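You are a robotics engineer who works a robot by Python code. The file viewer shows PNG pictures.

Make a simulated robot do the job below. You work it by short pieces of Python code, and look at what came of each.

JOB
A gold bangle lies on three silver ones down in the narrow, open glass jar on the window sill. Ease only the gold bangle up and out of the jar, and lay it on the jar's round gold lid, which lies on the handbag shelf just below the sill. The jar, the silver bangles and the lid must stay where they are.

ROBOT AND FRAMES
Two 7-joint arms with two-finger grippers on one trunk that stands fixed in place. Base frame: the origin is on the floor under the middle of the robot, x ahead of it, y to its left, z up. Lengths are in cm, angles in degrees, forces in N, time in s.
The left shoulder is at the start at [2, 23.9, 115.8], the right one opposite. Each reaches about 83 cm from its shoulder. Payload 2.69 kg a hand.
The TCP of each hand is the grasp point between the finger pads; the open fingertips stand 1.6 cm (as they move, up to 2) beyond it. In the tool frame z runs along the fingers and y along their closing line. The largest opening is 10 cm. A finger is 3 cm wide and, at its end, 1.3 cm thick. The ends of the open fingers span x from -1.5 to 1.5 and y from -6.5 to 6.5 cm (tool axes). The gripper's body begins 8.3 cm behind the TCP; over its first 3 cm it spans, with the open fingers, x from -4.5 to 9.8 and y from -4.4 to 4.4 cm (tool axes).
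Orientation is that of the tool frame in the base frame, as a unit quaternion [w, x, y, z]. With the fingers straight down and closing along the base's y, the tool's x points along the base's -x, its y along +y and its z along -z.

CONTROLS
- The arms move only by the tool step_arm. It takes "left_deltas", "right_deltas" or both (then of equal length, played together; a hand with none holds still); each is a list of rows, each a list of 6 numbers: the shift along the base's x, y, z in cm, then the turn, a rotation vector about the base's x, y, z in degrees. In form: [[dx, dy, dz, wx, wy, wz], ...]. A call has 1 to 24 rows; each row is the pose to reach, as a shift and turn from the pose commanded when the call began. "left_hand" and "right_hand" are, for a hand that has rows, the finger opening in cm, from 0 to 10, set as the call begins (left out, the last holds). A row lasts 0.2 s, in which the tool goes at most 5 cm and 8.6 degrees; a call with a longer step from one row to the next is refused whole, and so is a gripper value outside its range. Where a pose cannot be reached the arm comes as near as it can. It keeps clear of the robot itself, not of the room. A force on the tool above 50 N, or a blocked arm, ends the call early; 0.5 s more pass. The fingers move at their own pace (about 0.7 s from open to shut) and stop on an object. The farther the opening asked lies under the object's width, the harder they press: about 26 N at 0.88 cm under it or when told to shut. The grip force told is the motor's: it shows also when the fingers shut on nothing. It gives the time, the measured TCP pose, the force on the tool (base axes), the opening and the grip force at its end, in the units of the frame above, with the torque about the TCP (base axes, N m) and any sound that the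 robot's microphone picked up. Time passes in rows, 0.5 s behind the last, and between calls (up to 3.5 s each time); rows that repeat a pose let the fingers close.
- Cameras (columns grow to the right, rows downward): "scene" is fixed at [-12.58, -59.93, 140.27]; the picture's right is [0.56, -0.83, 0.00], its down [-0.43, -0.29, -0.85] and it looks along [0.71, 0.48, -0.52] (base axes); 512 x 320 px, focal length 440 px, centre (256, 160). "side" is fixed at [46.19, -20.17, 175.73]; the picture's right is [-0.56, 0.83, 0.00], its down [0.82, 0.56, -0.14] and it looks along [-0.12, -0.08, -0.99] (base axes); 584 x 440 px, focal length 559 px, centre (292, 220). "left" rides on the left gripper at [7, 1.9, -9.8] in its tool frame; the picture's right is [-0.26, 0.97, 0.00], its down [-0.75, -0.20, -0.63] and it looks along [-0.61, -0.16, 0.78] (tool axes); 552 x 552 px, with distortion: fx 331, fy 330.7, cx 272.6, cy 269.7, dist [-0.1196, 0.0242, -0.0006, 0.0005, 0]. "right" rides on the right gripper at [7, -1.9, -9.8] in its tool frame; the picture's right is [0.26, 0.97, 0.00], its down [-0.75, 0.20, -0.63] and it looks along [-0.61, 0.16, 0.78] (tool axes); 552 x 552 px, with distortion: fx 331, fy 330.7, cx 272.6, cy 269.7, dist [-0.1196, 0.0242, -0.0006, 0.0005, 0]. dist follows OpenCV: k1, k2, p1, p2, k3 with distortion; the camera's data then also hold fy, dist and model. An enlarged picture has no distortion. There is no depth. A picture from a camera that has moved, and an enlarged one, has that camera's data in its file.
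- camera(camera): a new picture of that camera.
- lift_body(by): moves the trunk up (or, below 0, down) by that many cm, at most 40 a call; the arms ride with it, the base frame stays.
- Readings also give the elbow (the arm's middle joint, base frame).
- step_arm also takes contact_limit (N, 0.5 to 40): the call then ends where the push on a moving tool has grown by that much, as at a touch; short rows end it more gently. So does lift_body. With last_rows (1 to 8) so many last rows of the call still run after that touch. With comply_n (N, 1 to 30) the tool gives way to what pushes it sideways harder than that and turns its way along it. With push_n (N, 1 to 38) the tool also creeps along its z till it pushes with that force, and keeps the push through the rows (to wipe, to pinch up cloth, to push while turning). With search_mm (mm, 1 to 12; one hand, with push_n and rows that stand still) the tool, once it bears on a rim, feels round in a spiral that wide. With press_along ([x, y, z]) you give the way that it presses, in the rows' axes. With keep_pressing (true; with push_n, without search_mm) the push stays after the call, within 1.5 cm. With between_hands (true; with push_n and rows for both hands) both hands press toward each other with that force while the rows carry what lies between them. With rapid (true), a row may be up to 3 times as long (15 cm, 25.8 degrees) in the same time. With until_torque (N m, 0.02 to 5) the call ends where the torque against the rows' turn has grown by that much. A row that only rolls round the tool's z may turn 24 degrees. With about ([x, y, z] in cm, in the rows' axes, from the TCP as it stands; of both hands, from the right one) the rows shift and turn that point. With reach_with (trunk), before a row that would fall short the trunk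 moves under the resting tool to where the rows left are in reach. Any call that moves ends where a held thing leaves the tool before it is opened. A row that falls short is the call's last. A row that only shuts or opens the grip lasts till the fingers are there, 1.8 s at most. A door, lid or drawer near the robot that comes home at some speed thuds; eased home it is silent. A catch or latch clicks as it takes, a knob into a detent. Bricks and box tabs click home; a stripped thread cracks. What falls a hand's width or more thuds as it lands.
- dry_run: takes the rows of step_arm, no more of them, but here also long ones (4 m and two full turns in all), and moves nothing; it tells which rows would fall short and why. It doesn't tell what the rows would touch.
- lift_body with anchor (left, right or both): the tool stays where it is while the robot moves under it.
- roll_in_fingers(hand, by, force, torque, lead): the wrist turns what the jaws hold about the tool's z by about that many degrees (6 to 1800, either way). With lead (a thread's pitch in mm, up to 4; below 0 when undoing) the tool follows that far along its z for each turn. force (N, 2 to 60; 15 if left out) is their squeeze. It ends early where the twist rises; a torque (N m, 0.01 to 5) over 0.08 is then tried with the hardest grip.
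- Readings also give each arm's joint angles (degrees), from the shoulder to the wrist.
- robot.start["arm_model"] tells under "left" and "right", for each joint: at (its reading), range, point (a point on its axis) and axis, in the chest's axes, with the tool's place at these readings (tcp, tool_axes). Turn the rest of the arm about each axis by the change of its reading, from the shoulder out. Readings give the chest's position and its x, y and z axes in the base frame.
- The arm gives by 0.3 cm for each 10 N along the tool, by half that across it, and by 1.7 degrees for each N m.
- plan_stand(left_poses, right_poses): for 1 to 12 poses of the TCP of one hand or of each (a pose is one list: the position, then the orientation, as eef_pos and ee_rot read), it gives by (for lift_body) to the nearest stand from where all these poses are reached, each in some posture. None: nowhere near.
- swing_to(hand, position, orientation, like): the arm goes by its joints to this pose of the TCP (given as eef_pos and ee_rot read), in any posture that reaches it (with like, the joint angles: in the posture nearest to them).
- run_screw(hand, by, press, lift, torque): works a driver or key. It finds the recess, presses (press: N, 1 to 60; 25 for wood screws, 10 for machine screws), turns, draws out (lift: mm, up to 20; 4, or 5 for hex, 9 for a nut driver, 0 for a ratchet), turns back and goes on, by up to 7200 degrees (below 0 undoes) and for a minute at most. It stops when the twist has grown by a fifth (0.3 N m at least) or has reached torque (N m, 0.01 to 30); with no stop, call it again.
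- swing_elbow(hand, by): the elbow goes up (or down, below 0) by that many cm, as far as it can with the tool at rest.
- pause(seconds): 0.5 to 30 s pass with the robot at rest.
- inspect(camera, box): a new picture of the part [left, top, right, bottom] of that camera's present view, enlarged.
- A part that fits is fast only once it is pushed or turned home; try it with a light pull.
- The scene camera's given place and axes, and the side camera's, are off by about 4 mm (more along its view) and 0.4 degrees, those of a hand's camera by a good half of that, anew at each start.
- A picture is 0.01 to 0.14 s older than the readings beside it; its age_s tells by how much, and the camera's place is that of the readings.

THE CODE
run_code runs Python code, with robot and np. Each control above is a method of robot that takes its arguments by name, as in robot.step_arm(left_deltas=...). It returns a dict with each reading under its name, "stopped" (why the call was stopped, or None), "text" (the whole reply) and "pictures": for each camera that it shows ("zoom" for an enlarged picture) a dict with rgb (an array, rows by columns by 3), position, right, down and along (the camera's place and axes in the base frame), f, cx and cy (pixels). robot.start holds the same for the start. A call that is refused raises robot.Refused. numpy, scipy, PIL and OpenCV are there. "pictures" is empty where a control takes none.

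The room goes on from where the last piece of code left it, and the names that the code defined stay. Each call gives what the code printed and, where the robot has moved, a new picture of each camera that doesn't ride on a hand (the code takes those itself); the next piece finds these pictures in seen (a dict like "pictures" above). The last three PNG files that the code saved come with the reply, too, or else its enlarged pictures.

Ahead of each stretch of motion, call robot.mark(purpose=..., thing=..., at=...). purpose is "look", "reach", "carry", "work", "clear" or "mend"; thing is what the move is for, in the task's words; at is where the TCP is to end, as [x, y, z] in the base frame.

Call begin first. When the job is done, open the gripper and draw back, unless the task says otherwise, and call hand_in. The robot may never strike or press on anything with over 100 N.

Request:
begin()

```text
The code runs in /workdir/runs/start0.
t: 0.0
left_eef_pos: [43.02, -3.5, 111.84]
left_ee_rot: [0.0, -0.001, 1.0, 0.0]
left_force: [-0.1, -0.2, -0.4]
left_ft_torque: [0.0, 0.01, 0.0]
left_grip_width: 9.99
left_finger_force: 0.1
left_joint angles: [120.8, 6.1, 81.0, 82.7, 120.1, 89.0, -106.0]
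left_elbow: [30.02, 24.73, 131.99]
right_eef_pos: [35.02, -45.29, 112.6]
right_ee_rot: [-0.012, 0.0, 1.0, 0.002]
right_force: [-0.2, -0.3, -0.1]
right_ft_torque: [0.0, 0.0, -0.04]
right_grip_width: 9.98
right_finger_force: 0.0
right_joint angles: [171.9, 13.6, -29.0, 106.5, -9.0, -60.3, -26.4]
right_elbow: [9.2, -32.9, 146.04]
trunk travel left (down, up): [-38.4, 30.6]
chest position: [1.94, 0.06, 115.8]
chest axes: [[0.9999, 0.0001, -0.0173], [0.0, 1.0, 0.0001], [0.0173, -0.0001, 0.9999]]
at 0 s; pictures: scene, side
```

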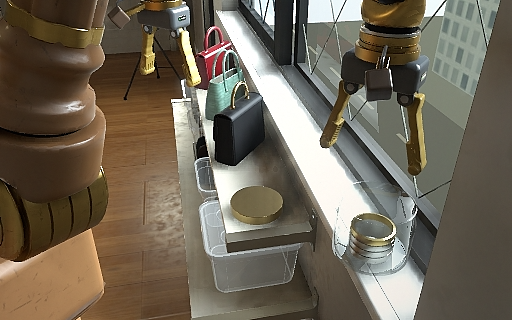

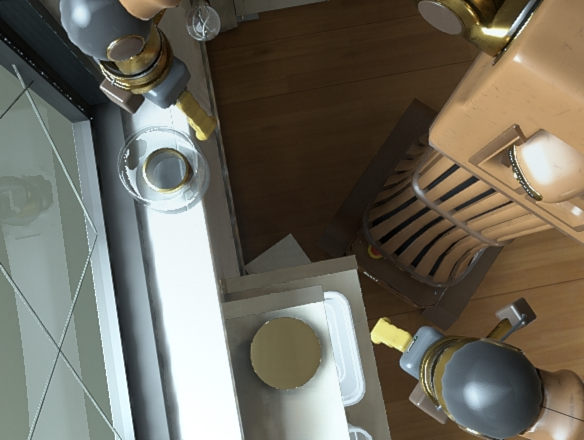

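```python
from PIL import Image
import json
print(robot.start.keys())
print({k:(v if k!='rgb' else v.shape) for k,v in robot.start['pictures']['scene'].items()})
print({k:(v if k!='rgb' else v.shape) for k,v in robot.start['pictures']['side'].items()})
z1=robot.inspect(camera='scene',box=[320,170,430,290])
z2=robot.inspect(camera='side',box=[108,115,218,225])
r=robot.camera(camera='right')
print(z1['text']);print(z2['text']);print(r['text'])
for n,z in (('a',z1['pictures']['zoom']),('b',z2['pictures']['zoom']),('c',r['pictures']['right'])):
    print({k:(v if k!='rgb' else v.shape) for k,v in z.items()})
    Image.fromarray(z['rgb']).save(n+'.png')
print(robot.start['arm_model'])
```

```text
dict_keys(['stopped', 'text', 't', 'left_eef_pos', 'left_ee_rot', 'left_force', 'left_ft_torque', 'left_grip_width', 'left_finger_force', 'left_joint angles', 'left_elbow', 'right_eef_pos', 'right_ee_rot', 'right_force', 'right_ft_torque', 'right_grip_width', 'right_finger_force', 'right_joint angles', 'right_elbow', 'trunk travel left (down, up)', 'chest position', 'chest axes', 'pictures', 'arm_model'])
{'position': array([-12.58, -59.93, 140.27]), 'right': array([ 0.5582, -0.8297,  0.    ]), 'down': array([-0.4315, -0.2903, -0.8541]), 'along': array([ 0.7087,  0.4768, -0.52  ]), 'f': 439.6, 'cx': 256.0, 'cy': 160.0, 'age_s': 0.025, 'rgb': (320, 512, 3)}
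{'position': array([ 46.19, -20.17, 175.73]), 'right': array([-0.5617,  0.8274,  0.    ]), 'down': array([ 0.8191,  0.5561, -0.1408]), 'along': array([-0.1165, -0.0791, -0.99  ]), 'f': 558.6, 'cx': 292.0, 'cy': 220.0, 'age_s': 0.013, 'rgb': (440, 584, 3)}
2.67 times; it has an f, cx and cy of its own
4.00 times; it has an f, cx and cy of its own
taken
{'position': array([-12.58, -59.93, 140.27]), 'right': array([ 0.5582, -0.8297,  0.    ]), 'down': array([-0.4315, -0.2903, -0.8541]), 'along': array([ 0.7087,  0.4768, -0.52  ]), 'f': 1172.3, 'cx': -61.3, 'cy': -26.7, 'age_s': 0.025, 'rgb': (320, 512, 3)}
{'position': array([ 46.19, -20.17, 175.73]), 'right': array([-0.5617,  0.8274,  0.    ]), 'down': array([ 0.8191,  0.5561, -0.1408]), 'along': array([-0.1165, -0.0791, -0.99  ]), 'f': 2234.4, 'cx': 808.0, 'cy': 420.0, 'age_s': 0.013, 'rgb': (440, 584, 3)}
{'position': array([ 28.32, -47.21, 122.67]), 'right': array([-0.2585,  0.966 ,  0.0084]), 'down': array([0.7643, 0.1992, 0.6133]), 'along': array([ 0.5908,  0.165 , -0.7897]), 'f': 331.0, 'cx': 272.6, 'cy': 269.7, 'fy': 330.7, 'dist': array([-0.1196,  0.0242, -0.0006,  0.0005,  0.    ]), 'model': 'radial', 'age_s': 0.014, 'rgb': (552, 552, 3)}
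{'left': {'at': [120.82, 6.07, 81.04, 82.71, 120.05, 88.96, -105.97], 'range': [[-66.0, 170.0], [-23.0, 147.0], [-147.0, 147.0], [2.0, 144.0], [-164.0, 164.0], [-115.0, 115.0], [-172.0, 172.0]], 'point': [[0.0, 16.99, 0.04], [0.0, 23.89, 0.04], [8.18, 24.91, 5.11], [27.75, 24.39, 16.71], [32.8, 15.92, 18.18], [38.4, -3.53, 17.97], [38.59, -3.52, 12.48]], 'axis': [[0.0, -1.0, 0.0001], [-0.5271, 0.0001, 0.8498], [-0.8451, -0.1057, -0.5241], [0.5066, 0.1548, -0.8481], [-0.2766, 0.9609, 0.0102], [0.9605, 0.2761, 0.0337], [-0.0346, -0.0017, 0.9994]], 'slides': [False, False, False, False, False, False, False], 'tcp': [39.11, -3.49, -2.51], 'tool_axes': [[-0.9994, -0.0011, -0.0346], [-0.0012, 1.0, 0.0016], [0.0346, 0.0017, -0.9994]]}, 'right': {'at': [171.92, 13.63, -29.04, 106.53, -9.01, -60.34, -26.41], 'range': [[-66.0, 170.0], [-23.0, 147.0], [-147.0, 147.0], [2.0, 144.0], [-164.0, 164.0], [-115.0, 115.0], [-172.0, 172.0]], 'point': [[0.0, -16.97, 0.04], [0.0, -23.87, 0.04], [1.16, -26.15, 9.37], [6.39, -32.86, 30.48], [14.92, -37.6, 28.4], [30.79, -45.4, 18.55], [30.85, -45.38, 13.05]], 'axis': [[0.0, -1.0, 0.0001], [0.9924, 0.0, -0.1234], [0.1199, -0.2356, 0.9644], [0.5072, 0.8496, 0.1445], [0.7841, -0.3853, -0.4866], [-0.4449, -0.8956, -0.0077], [0.0119, 0.0027, -0.9999]], 'slides': [False, False, False, False, False, False, False], 'tcp': [31.03, -45.34, -1.95], 'tool_axes': [[-0.9999, 0.0002, -0.0119], [0.0002, 1.0, 0.0027], [0.0119, 0.0027, -0.9999]]}}
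at 0 s; pictures: a.png, b.png, c.png
```

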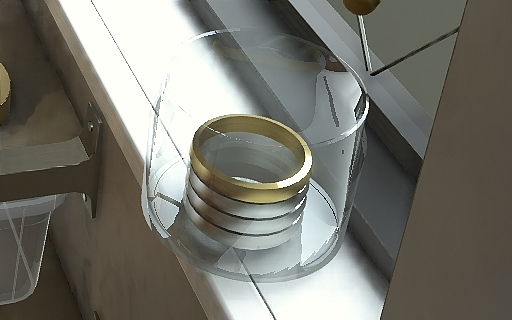

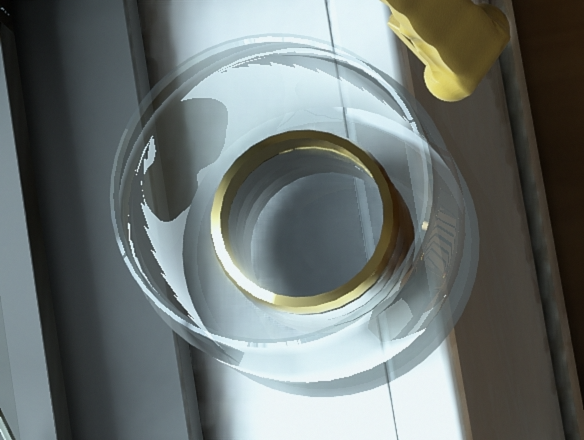

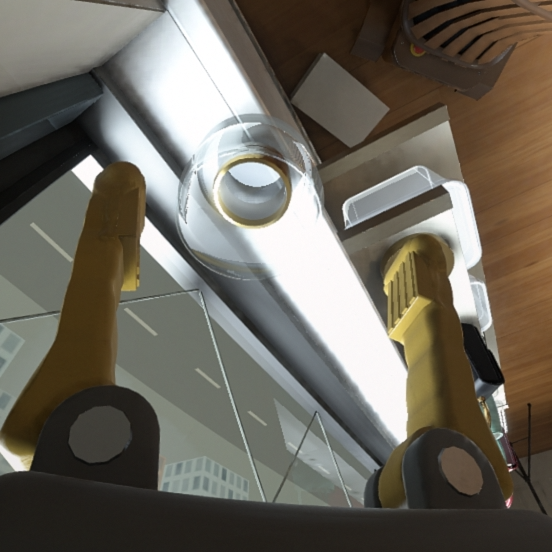

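```python
import cv2
Z={}
Z['scene']=robot.inspect(camera='scene',box=[335,205,410,265])['pictures']['zoom']
Z['side']=robot.inspect(camera='side',box=[120,133,216,207])['pictures']['zoom']
Z['right']=robot.inspect(camera='right',box=[165,108,340,283])['pictures']['zoom']
for n,z in Z.items():
    print({k:(v if k!='rgb' else v.shape) for k,v in z.items()})
    Image.fromarray(z['rgb']).resize((z['rgb'].shape[1]*2,z['rgb'].shape[0]*2),Image.BICUBIC).save(n+'.png')
ZJ={'scene':z1['pictures']['zoom'],'side':z2['pictures']['zoom']}
```

```text
{'position': array([-12.58, -59.93, 140.27]), 'right': array([ 0.5582, -0.8297,  0.    ]), 'down': array([-0.4315, -0.2903, -0.8541]), 'along': array([ 0.7087,  0.4768, -0.52  ]), 'f': 2344.5, 'cx': -365.3, 'cy': -240.0, 'age_s': 0.025, 'rgb': (320, 512, 3)}
{'position': array([ 46.19, -20.17, 175.73]), 'right': array([-0.5617,  0.8274,  0.    ]), 'down': array([ 0.8191,  0.5561, -0.1408]), 'along': array([-0.1165, -0.0791, -0.99  ]), 'f': 3321.4, 'cx': 1029.3, 'cy': 517.3, 'age_s': 0.013, 'rgb': (440, 584, 3)}
{'position': array([ 28.32, -47.21, 122.67]), 'right': array([-0.2585,  0.966 ,  0.0084]), 'down': array([0.7643, 0.1992, 0.6133]), 'along': array([ 0.5908,  0.165 , -0.7897]), 'f': 1002.7, 'cx': 340.4, 'cy': 510.8, 'age_s': 0.014, 'rgb': (552, 552, 3)}
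at 0 s; pictures: scene.png, side.png, right.png
```

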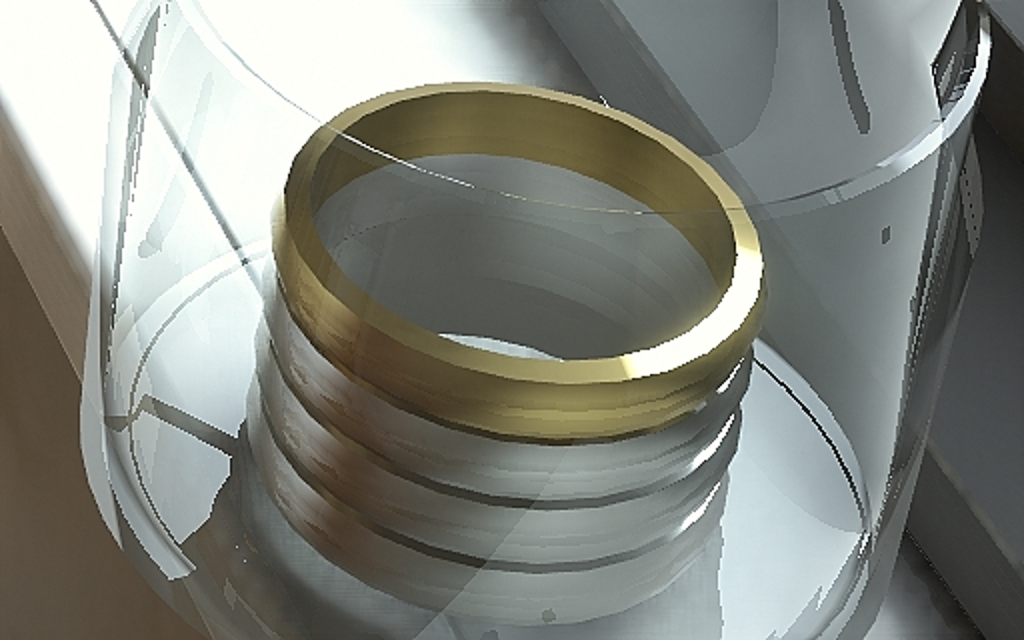

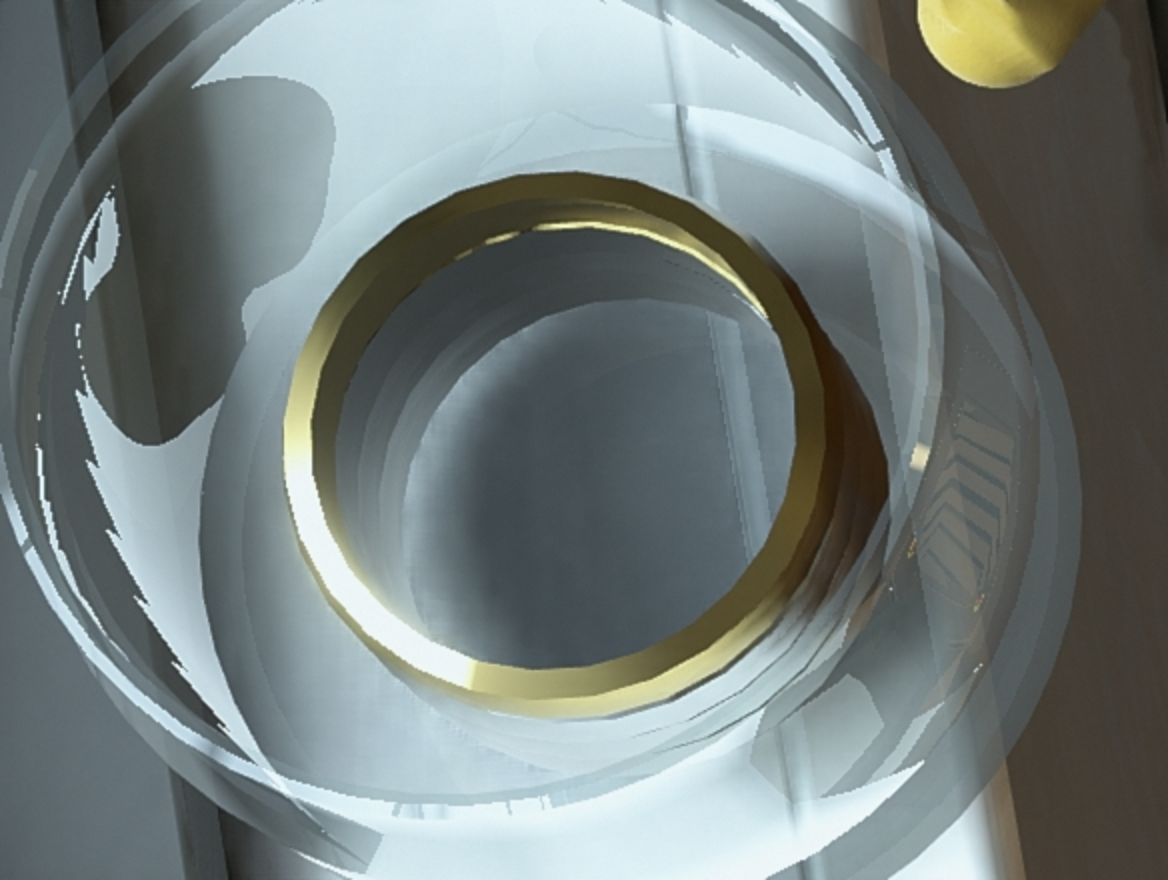

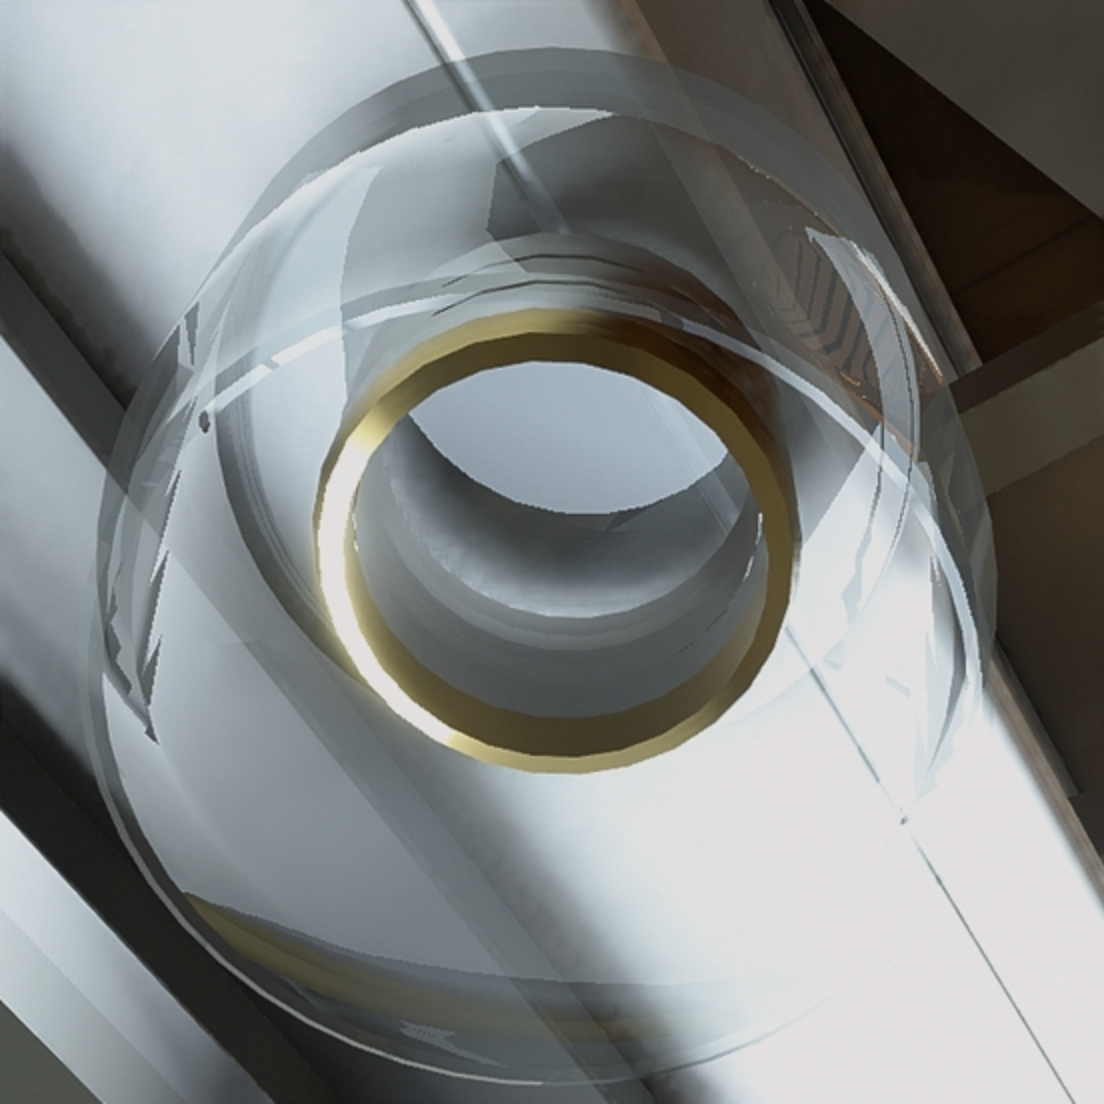

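```python
from scipy.optimize import least_squares
from scipy.spatial.transform import Rotation as Rot
def ray(c,u,v):
    d=c['along']+c['right']*(u-c['cx'])/c['f']+c['down']*(v-c['cy'])/c.get('fy',c['f'])
    return d/np.linalg.norm(d)
def onz(c,u,v,z):
    d=ray(c,u,v);return c['position']+d*(z-c['position'][2])/d[2]
def proj(c,P):
    P=np.atleast_2d(P)-c['position']
    x=P@c['right']/(P@c['along']);y=P@c['down']/(P@c['along'])
    if 'dist' in c:
        k1,k2,p1,p2,k3=c['dist'];r2=x*x+y*y;k=1+k1*r2+k2*r2*r2
        x,y=x*k+2*p1*x*y+p2*(r2+2*x*x),y*k+p1*(r2+2*y*y)+2*p2*x*y
    return np.c_[c['cx']+c['f']*x,c['cy']+c.get('fy',c['f'])*y]
def circ(P):
    A=np.c_[2*P[:,0],2*P[:,1],np.ones(len(P))];b=(P[:,:2]**2).sum(1)
    s=np.linalg.lstsq(A,b,rcond=None)[0];r=np.sqrt(s[2]+s[0]**2+s[1]**2)
    return s[0],s[1],r,np.std(np.hypot(P[:,0]-s[0],P[:,1]-s[1]))
pts={'scene':[(313,222),(330,265),(375,308),(450,341),(520,358),(600,358),(670,340),(720,305),(736,260),(728,215),(690,170),(640,132),(560,101),(480,91),(400,101),(345,130),(315,175)],
'side':[(311,420),(320,495),(352,567),(405,627),(476,660),(555,669),(635,657),(705,617),(762,555),(793,480),(793,380),(770,320),(630,208),(550,198),(470,212),(400,250),(345,315)],
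'right':[(346,550),(360,470),(410,411),(480,372),(550,361),(620,369),(690,408),(745,470),(767,560),(755,640),(705,710),(630,748),(555,757),(460,735),(400,690),(360,620)]}
for z in (96,97,98,99,100,101):
    print(z,[ (n,np.round(circ(np.array([onz(Z[n],u/2,v/2,z) for u,v in p])),2).tolist()) for n,p in pts.items()])
```

```text
96 [('scene', [41.61, -45.43, 3.04, 0.04]), ('side', [41.0, -46.02, 2.99, 0.02]), ('right', [40.84, -45.45, 3.05, 0.03])]
97 [('scene', [40.39, -45.76, 2.97, 0.04]), ('side', [41.07, -45.7, 2.95, 0.02]), ('right', [40.37, -45.52, 2.94, 0.03])]
98 [('scene', [39.17, -46.09, 2.91, 0.04]), ('side', [41.13, -45.37, 2.91, 0.02]), ('right', [39.9, -45.58, 2.83, 0.03])]
99 [('scene', [37.94, -46.42, 2.84, 0.04]), ('side', [41.2, -45.05, 2.88, 0.02]), ('right', [39.43, -45.65, 2.71, 0.03])]
100 [('scene', [36.72, -46.74, 2.77, 0.04]), ('side', [41.26, -44.73, 2.84, 0.02]), ('right', [38.96, -45.71, 2.6, 0.02])]
101 [('scene', [35.49, -47.07, 2.7, 0.04]), ('side', [41.33, -44.4, 2.8, 0.02]), ('right', [38.49, -45.78, 2.48, 0.02])]
at 0 s; pictures: none, as the robot has not moved
```

```python
ZL={}
ZL['scene']=robot.inspect(camera='scene',box=[220,175,295,235])['pictures']['zoom']
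ZL['side']=robot.inspect(camera='side',box=[236,310,336,395])['pictures']['zoom']
z=ZJ['scene']
Image.fromarray(z['rgb'][10:310,120:400]).resize((280*4,300*4),Image.BICUBIC).save('a.png')
for n,z in ZL.items():
    Image.fromarray(z['rgb']).resize((z['rgb'].shape[1]*2,z['rgb'].shape[0]*2),Image.BICUBIC).save(n+'.png')
```

```text
at 0 s; pictures: a.png, scene.png, side.png
```

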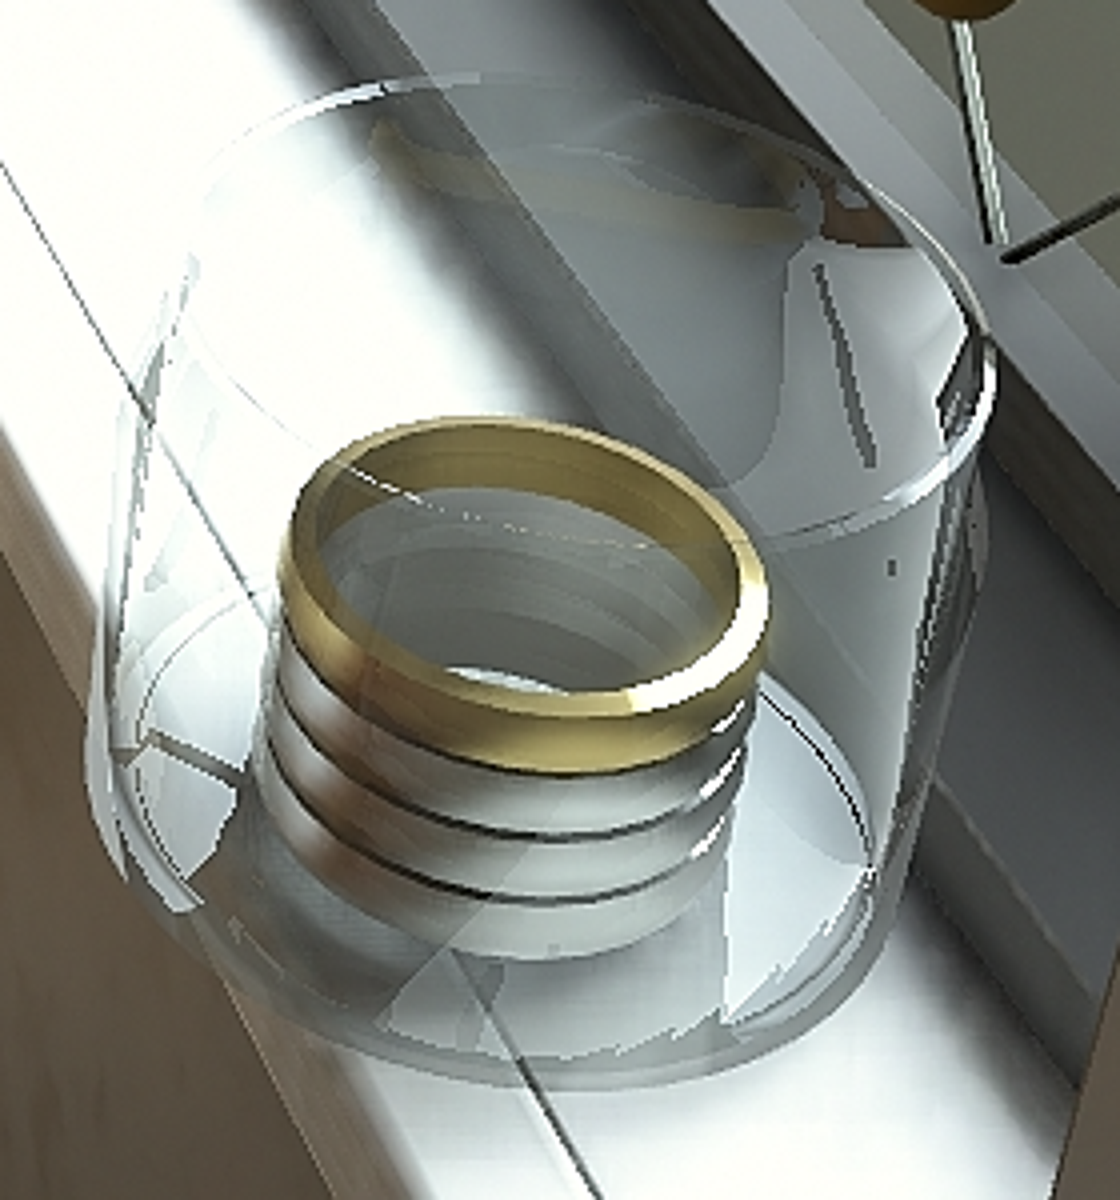

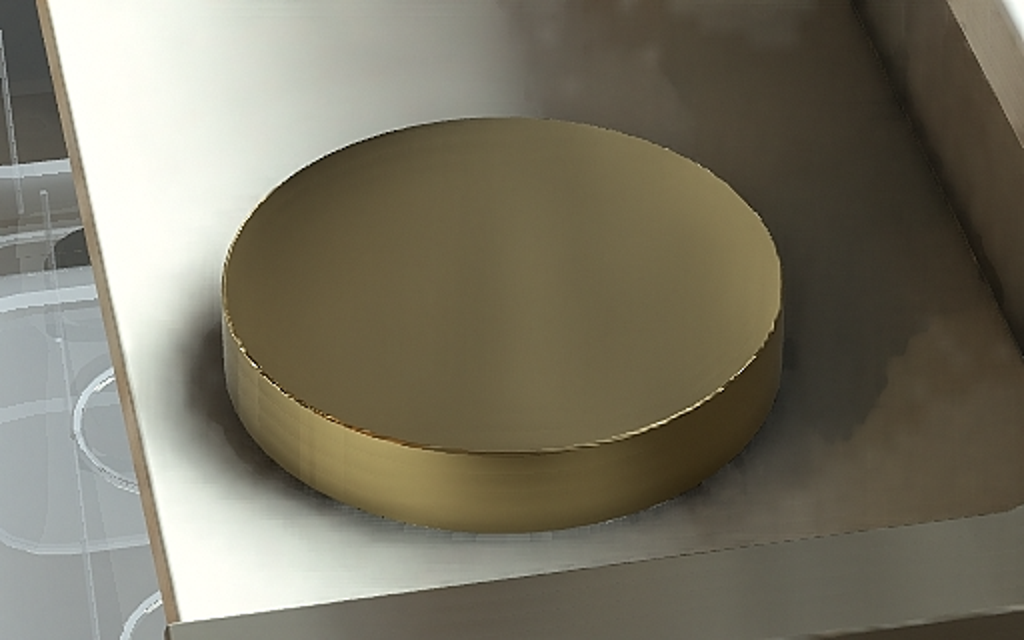

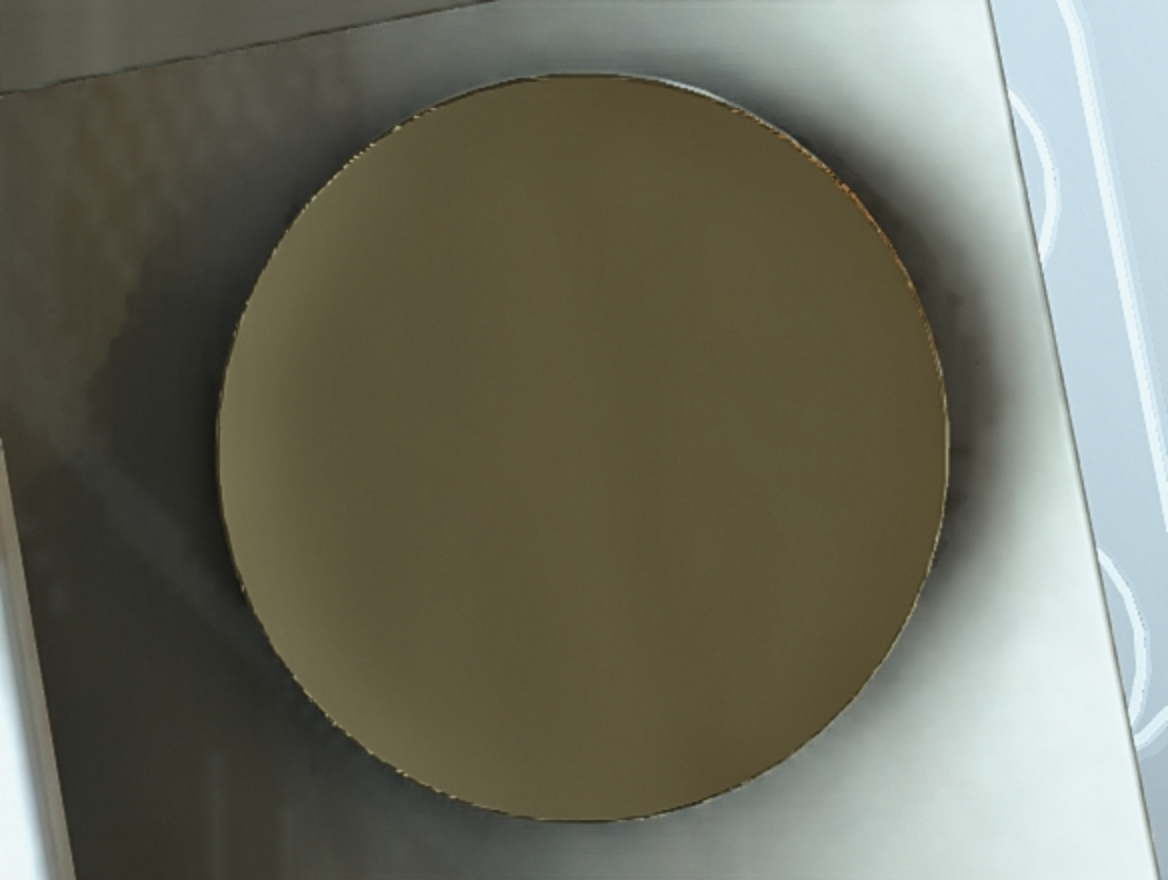

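```python
lp={'scene':[(223,285),(245,350),(320,412),(420,446),(510,453),(600,442),(700,406),(765,345),(782,280),(760,215),(690,160),(600,127),(505,117),(400,128),(310,163),(250,215)],
'side':[(218,440),(243,588),(335,722),(450,797),(590,822),(750,783),(880,665),(935,550),(948,440),(910,285),(845,188),(740,110),(590,73),(440,104),(345,165),(247,303)]}
for z in (82,83,84,85,86,87,88):
    print(z,[ (n,np.round(circ(np.array([onz(ZL[n],u/2,v/2,z) for u,v in p])),2).tolist()) for n,p in lp.items()])
jp={'scene':(ZJ['scene'],[(120+u/4,10+v/4) for u,v in [(250,130),(310,103),(385,85),(470,77),(650,98),(850,172),(930,245),(985,335),(990,390),(960,455),(890,505),(780,540),(640,547),(480,521),(350,468),(270,415),(190,270)]]),
'right':(Z['right'],[(u/2,v/2) for u,v in [(210,405),(270,362),(340,328),(440,300),(660,318),(780,372),(880,455),(945,560),(975,680),(815,1010),(680,1065),(540,1083),(400,1062),(280,1005),(180,915),(115,810)]]),
'side':(Z['side'],[(u/2,v/2) for u,v in [(25,550),(100,660),(190,738),(290,785),(440,807),(600,790),(890,560),(922,458),(930,330),(880,145),(830,60),(770,5),(30,180),(0,300)]])}
for z in (100,101,102,103,104,105):
    print(z,[ (n,np.round(circ(np.array([onz(c,u,v,z) for u,v in p])),2).tolist()) for n,(c,p) in jp.items()])
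```

```text
82 [('scene', [52.49, -16.34, 5.8, 0.02]), ('side', [53.94, -16.12, 5.79, 0.01])]
83 [('scene', [51.37, -17.09, 5.7, 0.02]), ('side', [53.86, -16.16, 5.72, 0.01])]
84 [('scene', [50.26, -17.83, 5.6, 0.02]), ('side', [53.78, -16.2, 5.66, 0.01])]
85 [('scene', [49.14, -18.58, 5.5, 0.02]), ('side', [53.69, -16.25, 5.6, 0.01])]
86 [('scene', [48.02, -19.33, 5.4, 0.02]), ('side', [53.61, -16.29, 5.54, 0.01])]
87 [('scene', [46.91, -20.08, 5.3, 0.02]), ('side', [53.53, -16.33, 5.48, 0.01])]
88 [('scene', [45.79, -20.83, 5.2, 0.02]), ('side', [53.45, -16.38, 5.42, 0.01])]
100 [('scene', [42.61, -45.26, 5.61, 0.06]), ('right', [41.35, -45.46, 5.7, 0.03]), ('side', [41.09, -46.17, 5.49, 0.06])]
101 [('scene', [41.24, -45.62, 5.47, 0.06]), ('right', [40.78, -45.54, 5.45, 0.03]), ('side', [41.16, -45.83, 5.42, 0.06])]
102 [('scene', [39.87, -45.99, 5.33, 0.06]), ('right', [40.2, -45.61, 5.2, 0.02]), ('side', [41.23, -45.49, 5.34, 0.06])]
103 [('scene', [38.5, -46.35, 5.19, 0.06]), ('right', [39.63, -45.69, 4.95, 0.02]), ('side', [41.29, -45.14, 5.27, 0.06])]
104 [('scene', [37.13, -46.71, 5.05, 0.05]), ('right', [39.05, -45.77, 4.7, 0.02]), ('side', [41.36, -44.8, 5.2, 0.05])]
105 [('scene', [35.76, -47.08, 4.91, 0.05]), ('right', [38.48, -45.84, 4.44, 0.02]), ('side', [41.43, -44.46, 5.13, 0.05])]
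at 0 s; pictures: none, as the robot has not moved
```

```python
F={}
F['a']=robot.inspect(camera='scene',box=[305,60,445,185])['pictures']['zoom']
F['b']=robot.inspect(camera='scene',box=[125,10,215,95])['pictures']['zoom']
F['c']=robot.inspect(camera='side',box=[150,70,240,150])['pictures']['zoom']
for n,z in F.items():
    Image.fromarray(z['rgb']).resize((z['rgb'].shape[1]*3,z['rgb'].shape[0]*3),Image.BICUBIC).save(n+'.png')
```

```text
at 0 s; pictures: a.png, b.png, c.png
```

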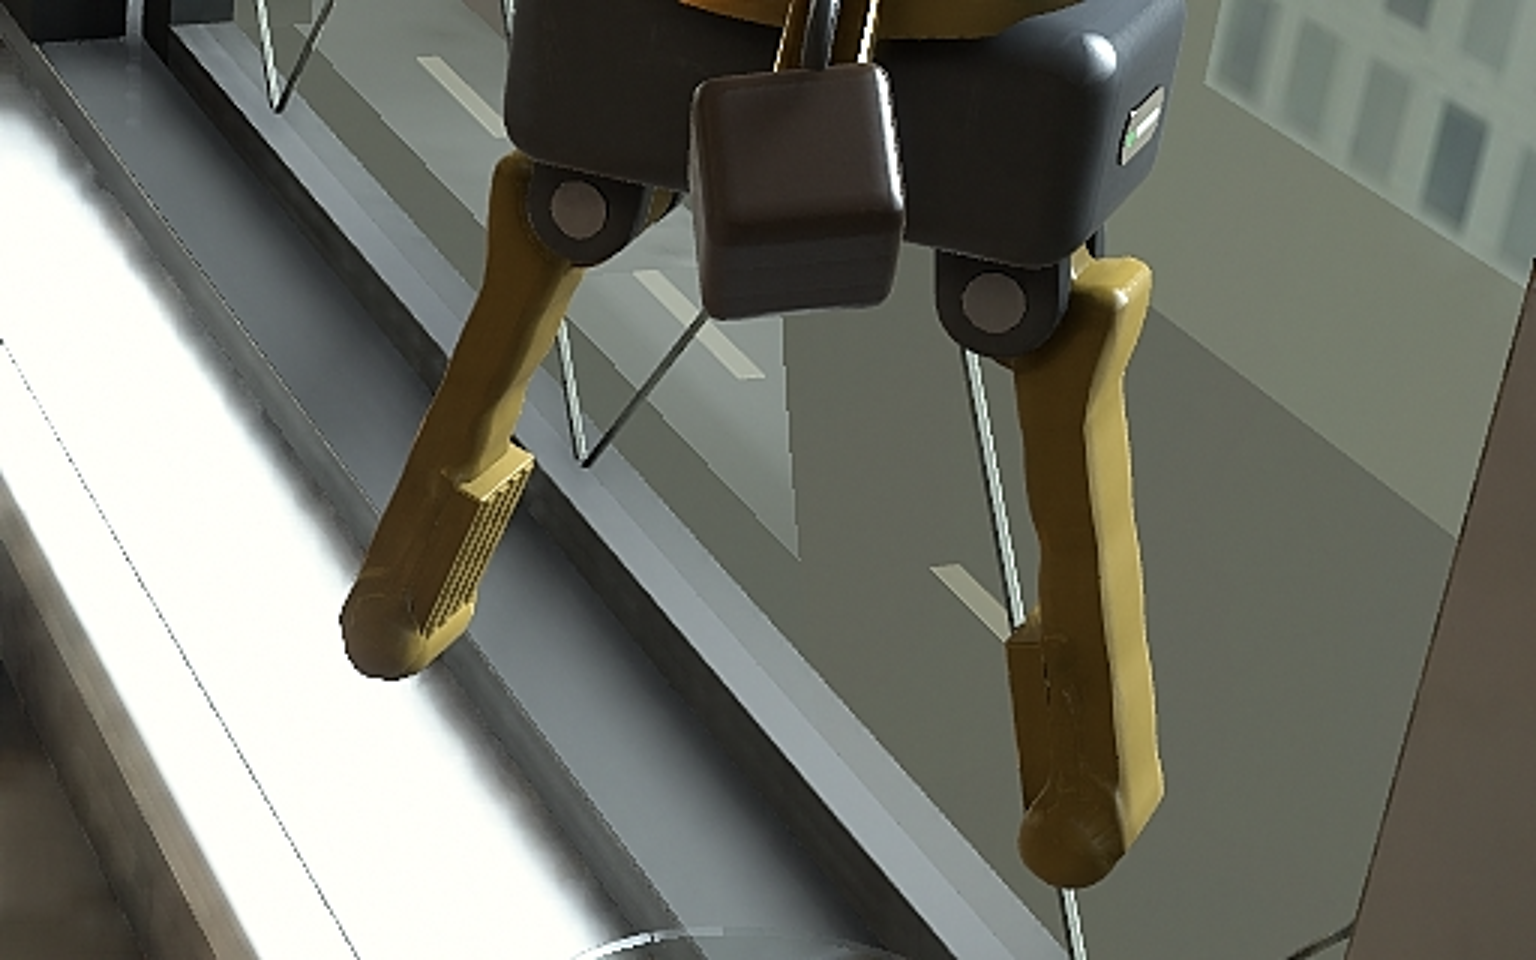

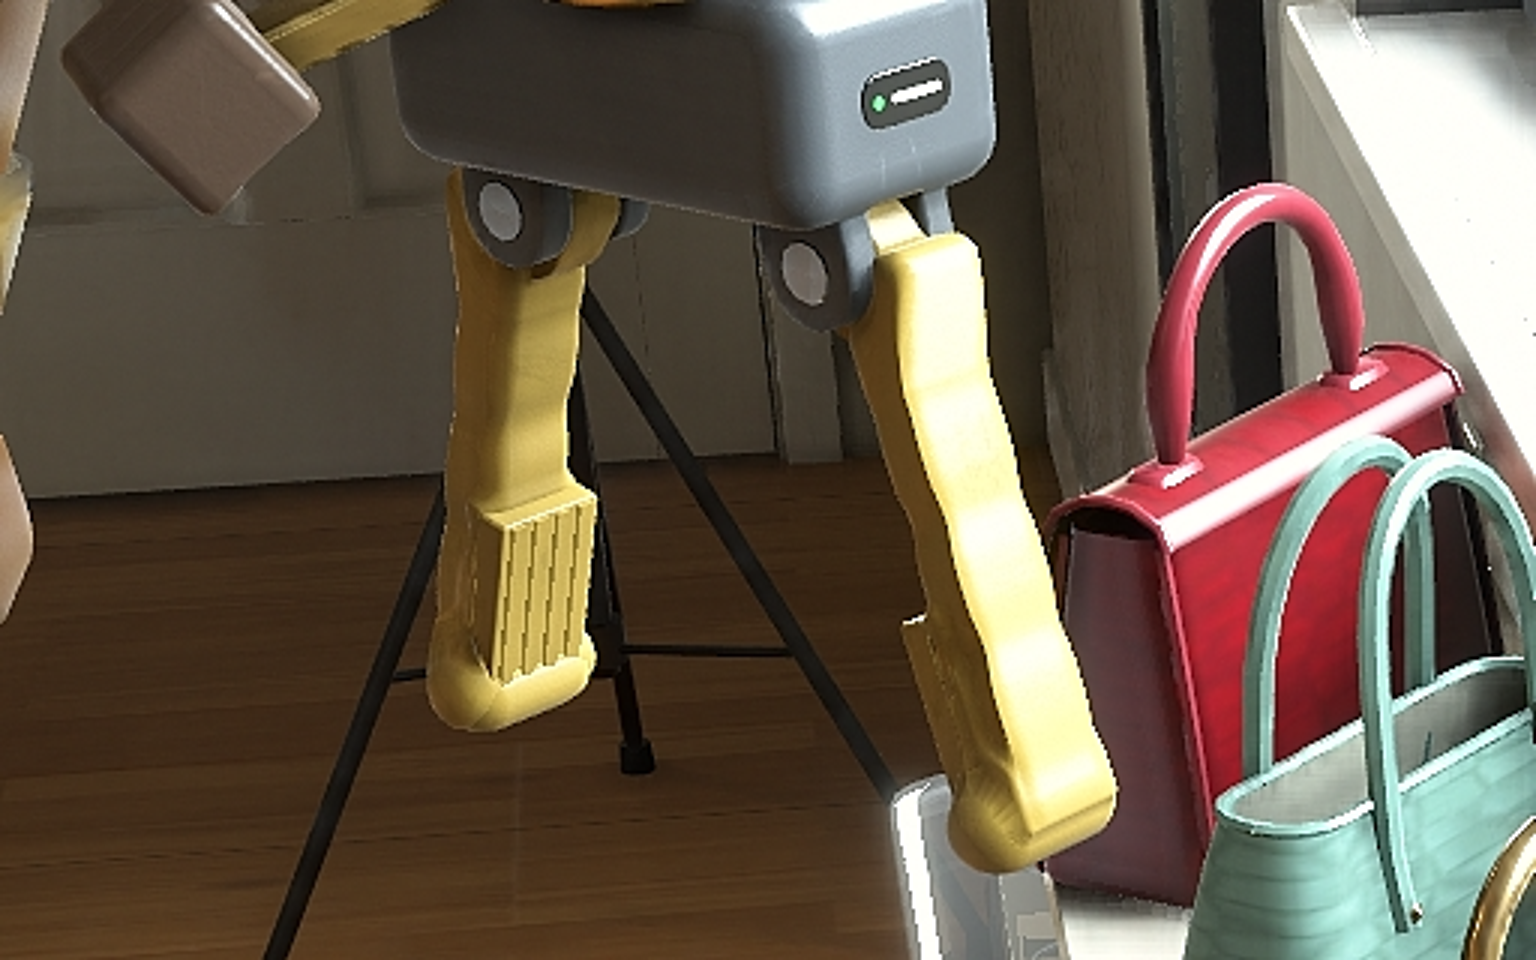

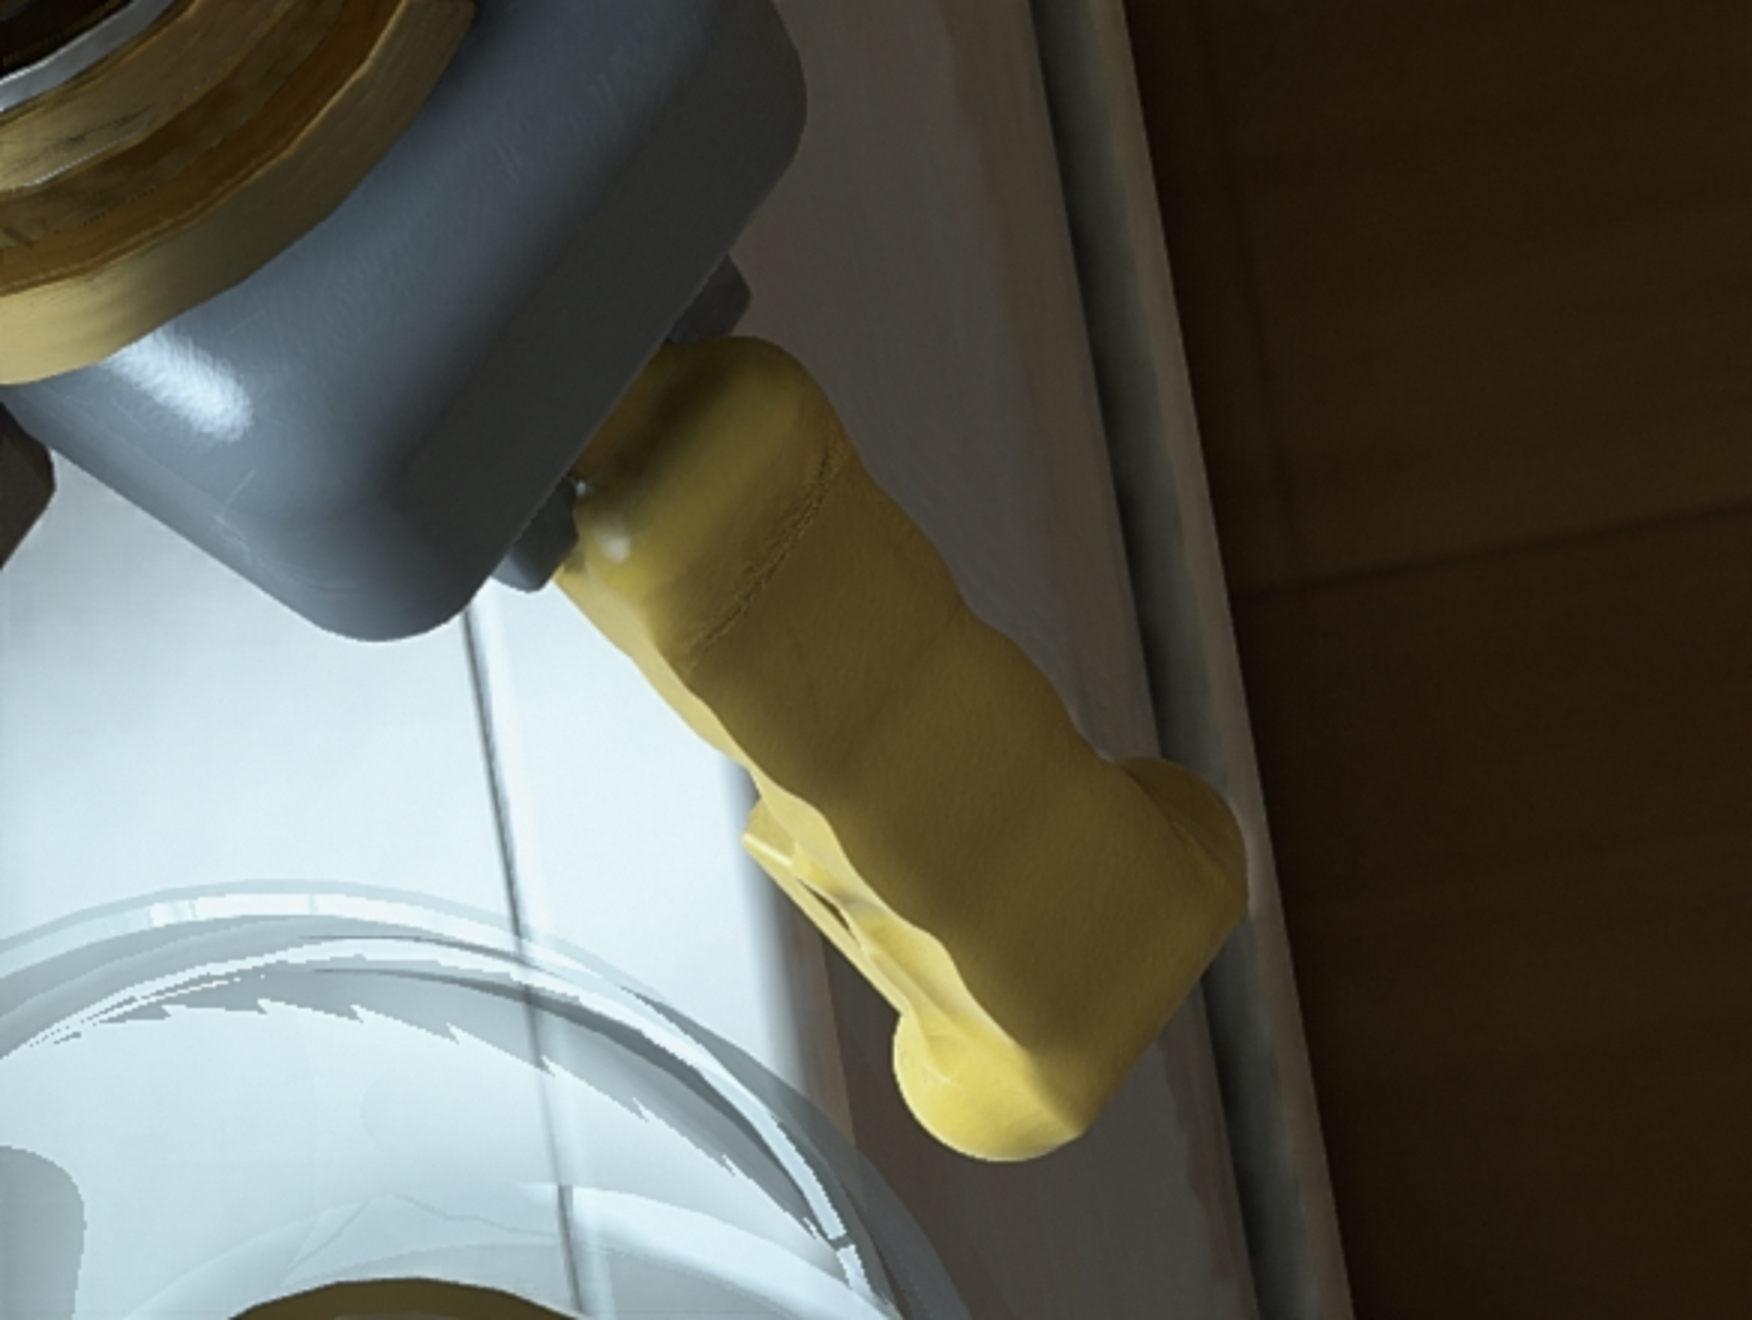

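```python
def Rq(q): return Rot.from_quat([q[1],q[2],q[3],q[0]])
p0=np.array(robot.start['right_eef_pos']);R0=Rq(robot.start['right_ee_rot'])
def ontool(c,u,v,x,p,R):
    o=R.inv().apply(c['position']-p);d=R.inv().apply(ray(c,u,v));return o+d*(x-o[0])/d[0]
for nm,(u,v),x in [('pivL',(579,210),1.2),('pivR',(993,301),1.2),('ballL',(392,628),.85),('ballR',(1070,836),.85),('ridgeR near',(1128,835),.85),('ridgeR far',(1164,790),-.85),('backR far1',(1158,750),-.85),('backR far2',(1145,600),-.85),('backR far3',(1130,460),-.85),('backR far4',(1123,375),-.85),('padtopR',(1006,642),.9),('padbotR',(1024,808),.9),('padtopL',(482,502),.9),('padbotL',(420,638),.9)]:
    print(nm,np.round(ontool(F['a'],u/3,v/3,x,p0,R0),2))
# bangle height: overlay
def overlay(c,circles,s=2,name='a.png',extra=None):
    im=cv2.resize(c['rgb'],None,fx=s,fy=s,interpolation=cv2.INTER_CUBIC).copy()
    t=np.linspace(0,2*np.pi,90)
    for (x,y,z,r,col) in circles:
        for u,v in proj(c,np.c_[x+r*np.cos(t),y+r*np.sin(t),z+0*t])*s:
            cv2.circle(im,(int(round(u)),int(round(v))),1,col,-1)
    if extra is not None:
        for u,v in proj(c,extra)*s: cv2.circle(im,(int(round(u)),int(round(v))),3,(255,0,255),-1)
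    Image.fromarray(im).save(name)
overlay(Z['scene'],[(41.0,-45.6,96.5,3.0,(255,0,0)),(41.0,-45.6,95.4,3.0,(0,255,0)),(41.0,-45.6,95.4,3.33,(0,255,255)),(41.0,-45.6,92.1,3.33,(0,0,255))],name='a.png')
overlay(Z['right'],[(40.6,-45.49,96.5,3.0,(255,0,0)),(40.6,-45.49,95.4,3.0,(0,255,0)),(40.6,-45.49,96.5,3.33,(0,255,255)),(40.6,-45.49,92.1,3.0,(0,0,255))],name='b.png')
```

```text
pivL [ 1.2   3.34 -8.01]
pivR [ 1.2  -3.06 -8.08]
ballL [0.85 5.8  0.15]
ballR [ 0.85 -5.71  0.2 ]
ridgeR near [ 0.85 -6.53 -0.11]
ridgeR far [-0.85 -6.6  -0.11]
backR far1 [-0.85 -6.38 -0.75]
backR far2 [-0.85 -5.68 -3.16]
backR far3 [-0.85 -5.01 -5.32]
backR far4 [-0.85 -4.64 -6.61]
padtopR [ 0.9  -4.18 -2.72]
padbotR [ 0.9  -4.96 -0.07]
padtopL [ 0.9   4.45 -2.62]
padbotL [0.9  5.26 0.15]
at 0 s; pictures: a.png, b.png
```

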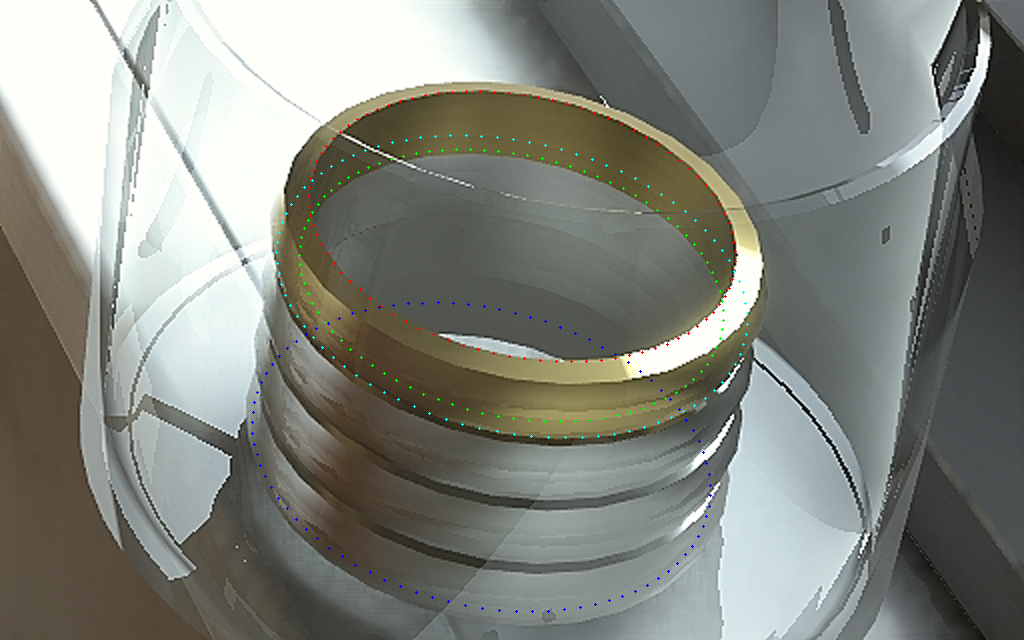

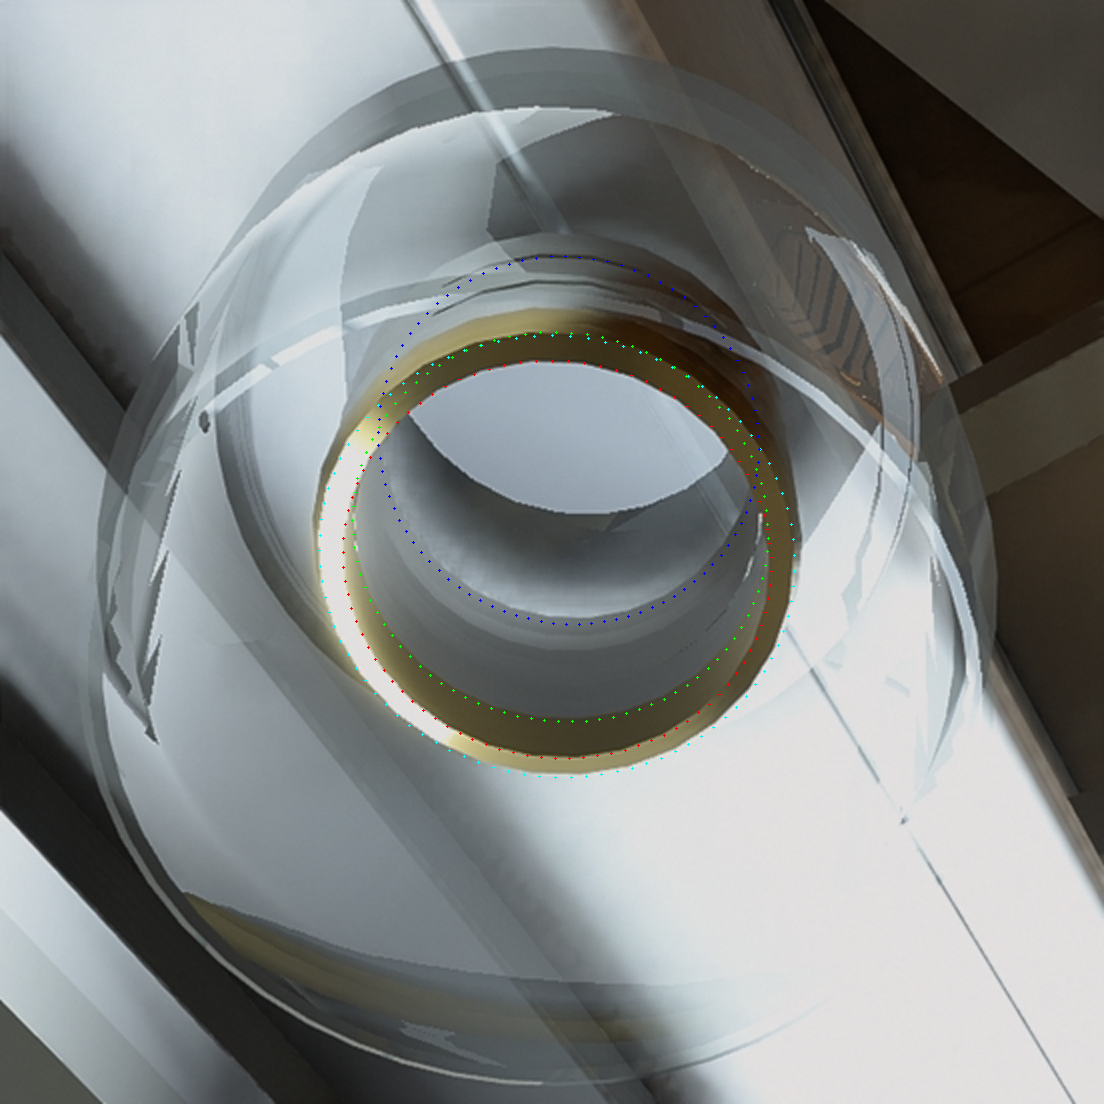

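```python
G={}
G['a']=robot.inspect(camera='right',box=[40,145,200,305])['pictures']['zoom']
G['b']=robot.inspect(camera='right',box=[345,210,495,360])['pictures']['zoom']
G['c']=robot.camera(camera='left')['pictures']['left']
for n,z in G.items():
    Image.fromarray(z['rgb']).resize((z['rgb'].shape[1]*2,z['rgb'].shape[0]*2),Image.BICUBIC).save(n+'.png')
```

```text
at 0 s; pictures: a.png, b.png, c.png
```

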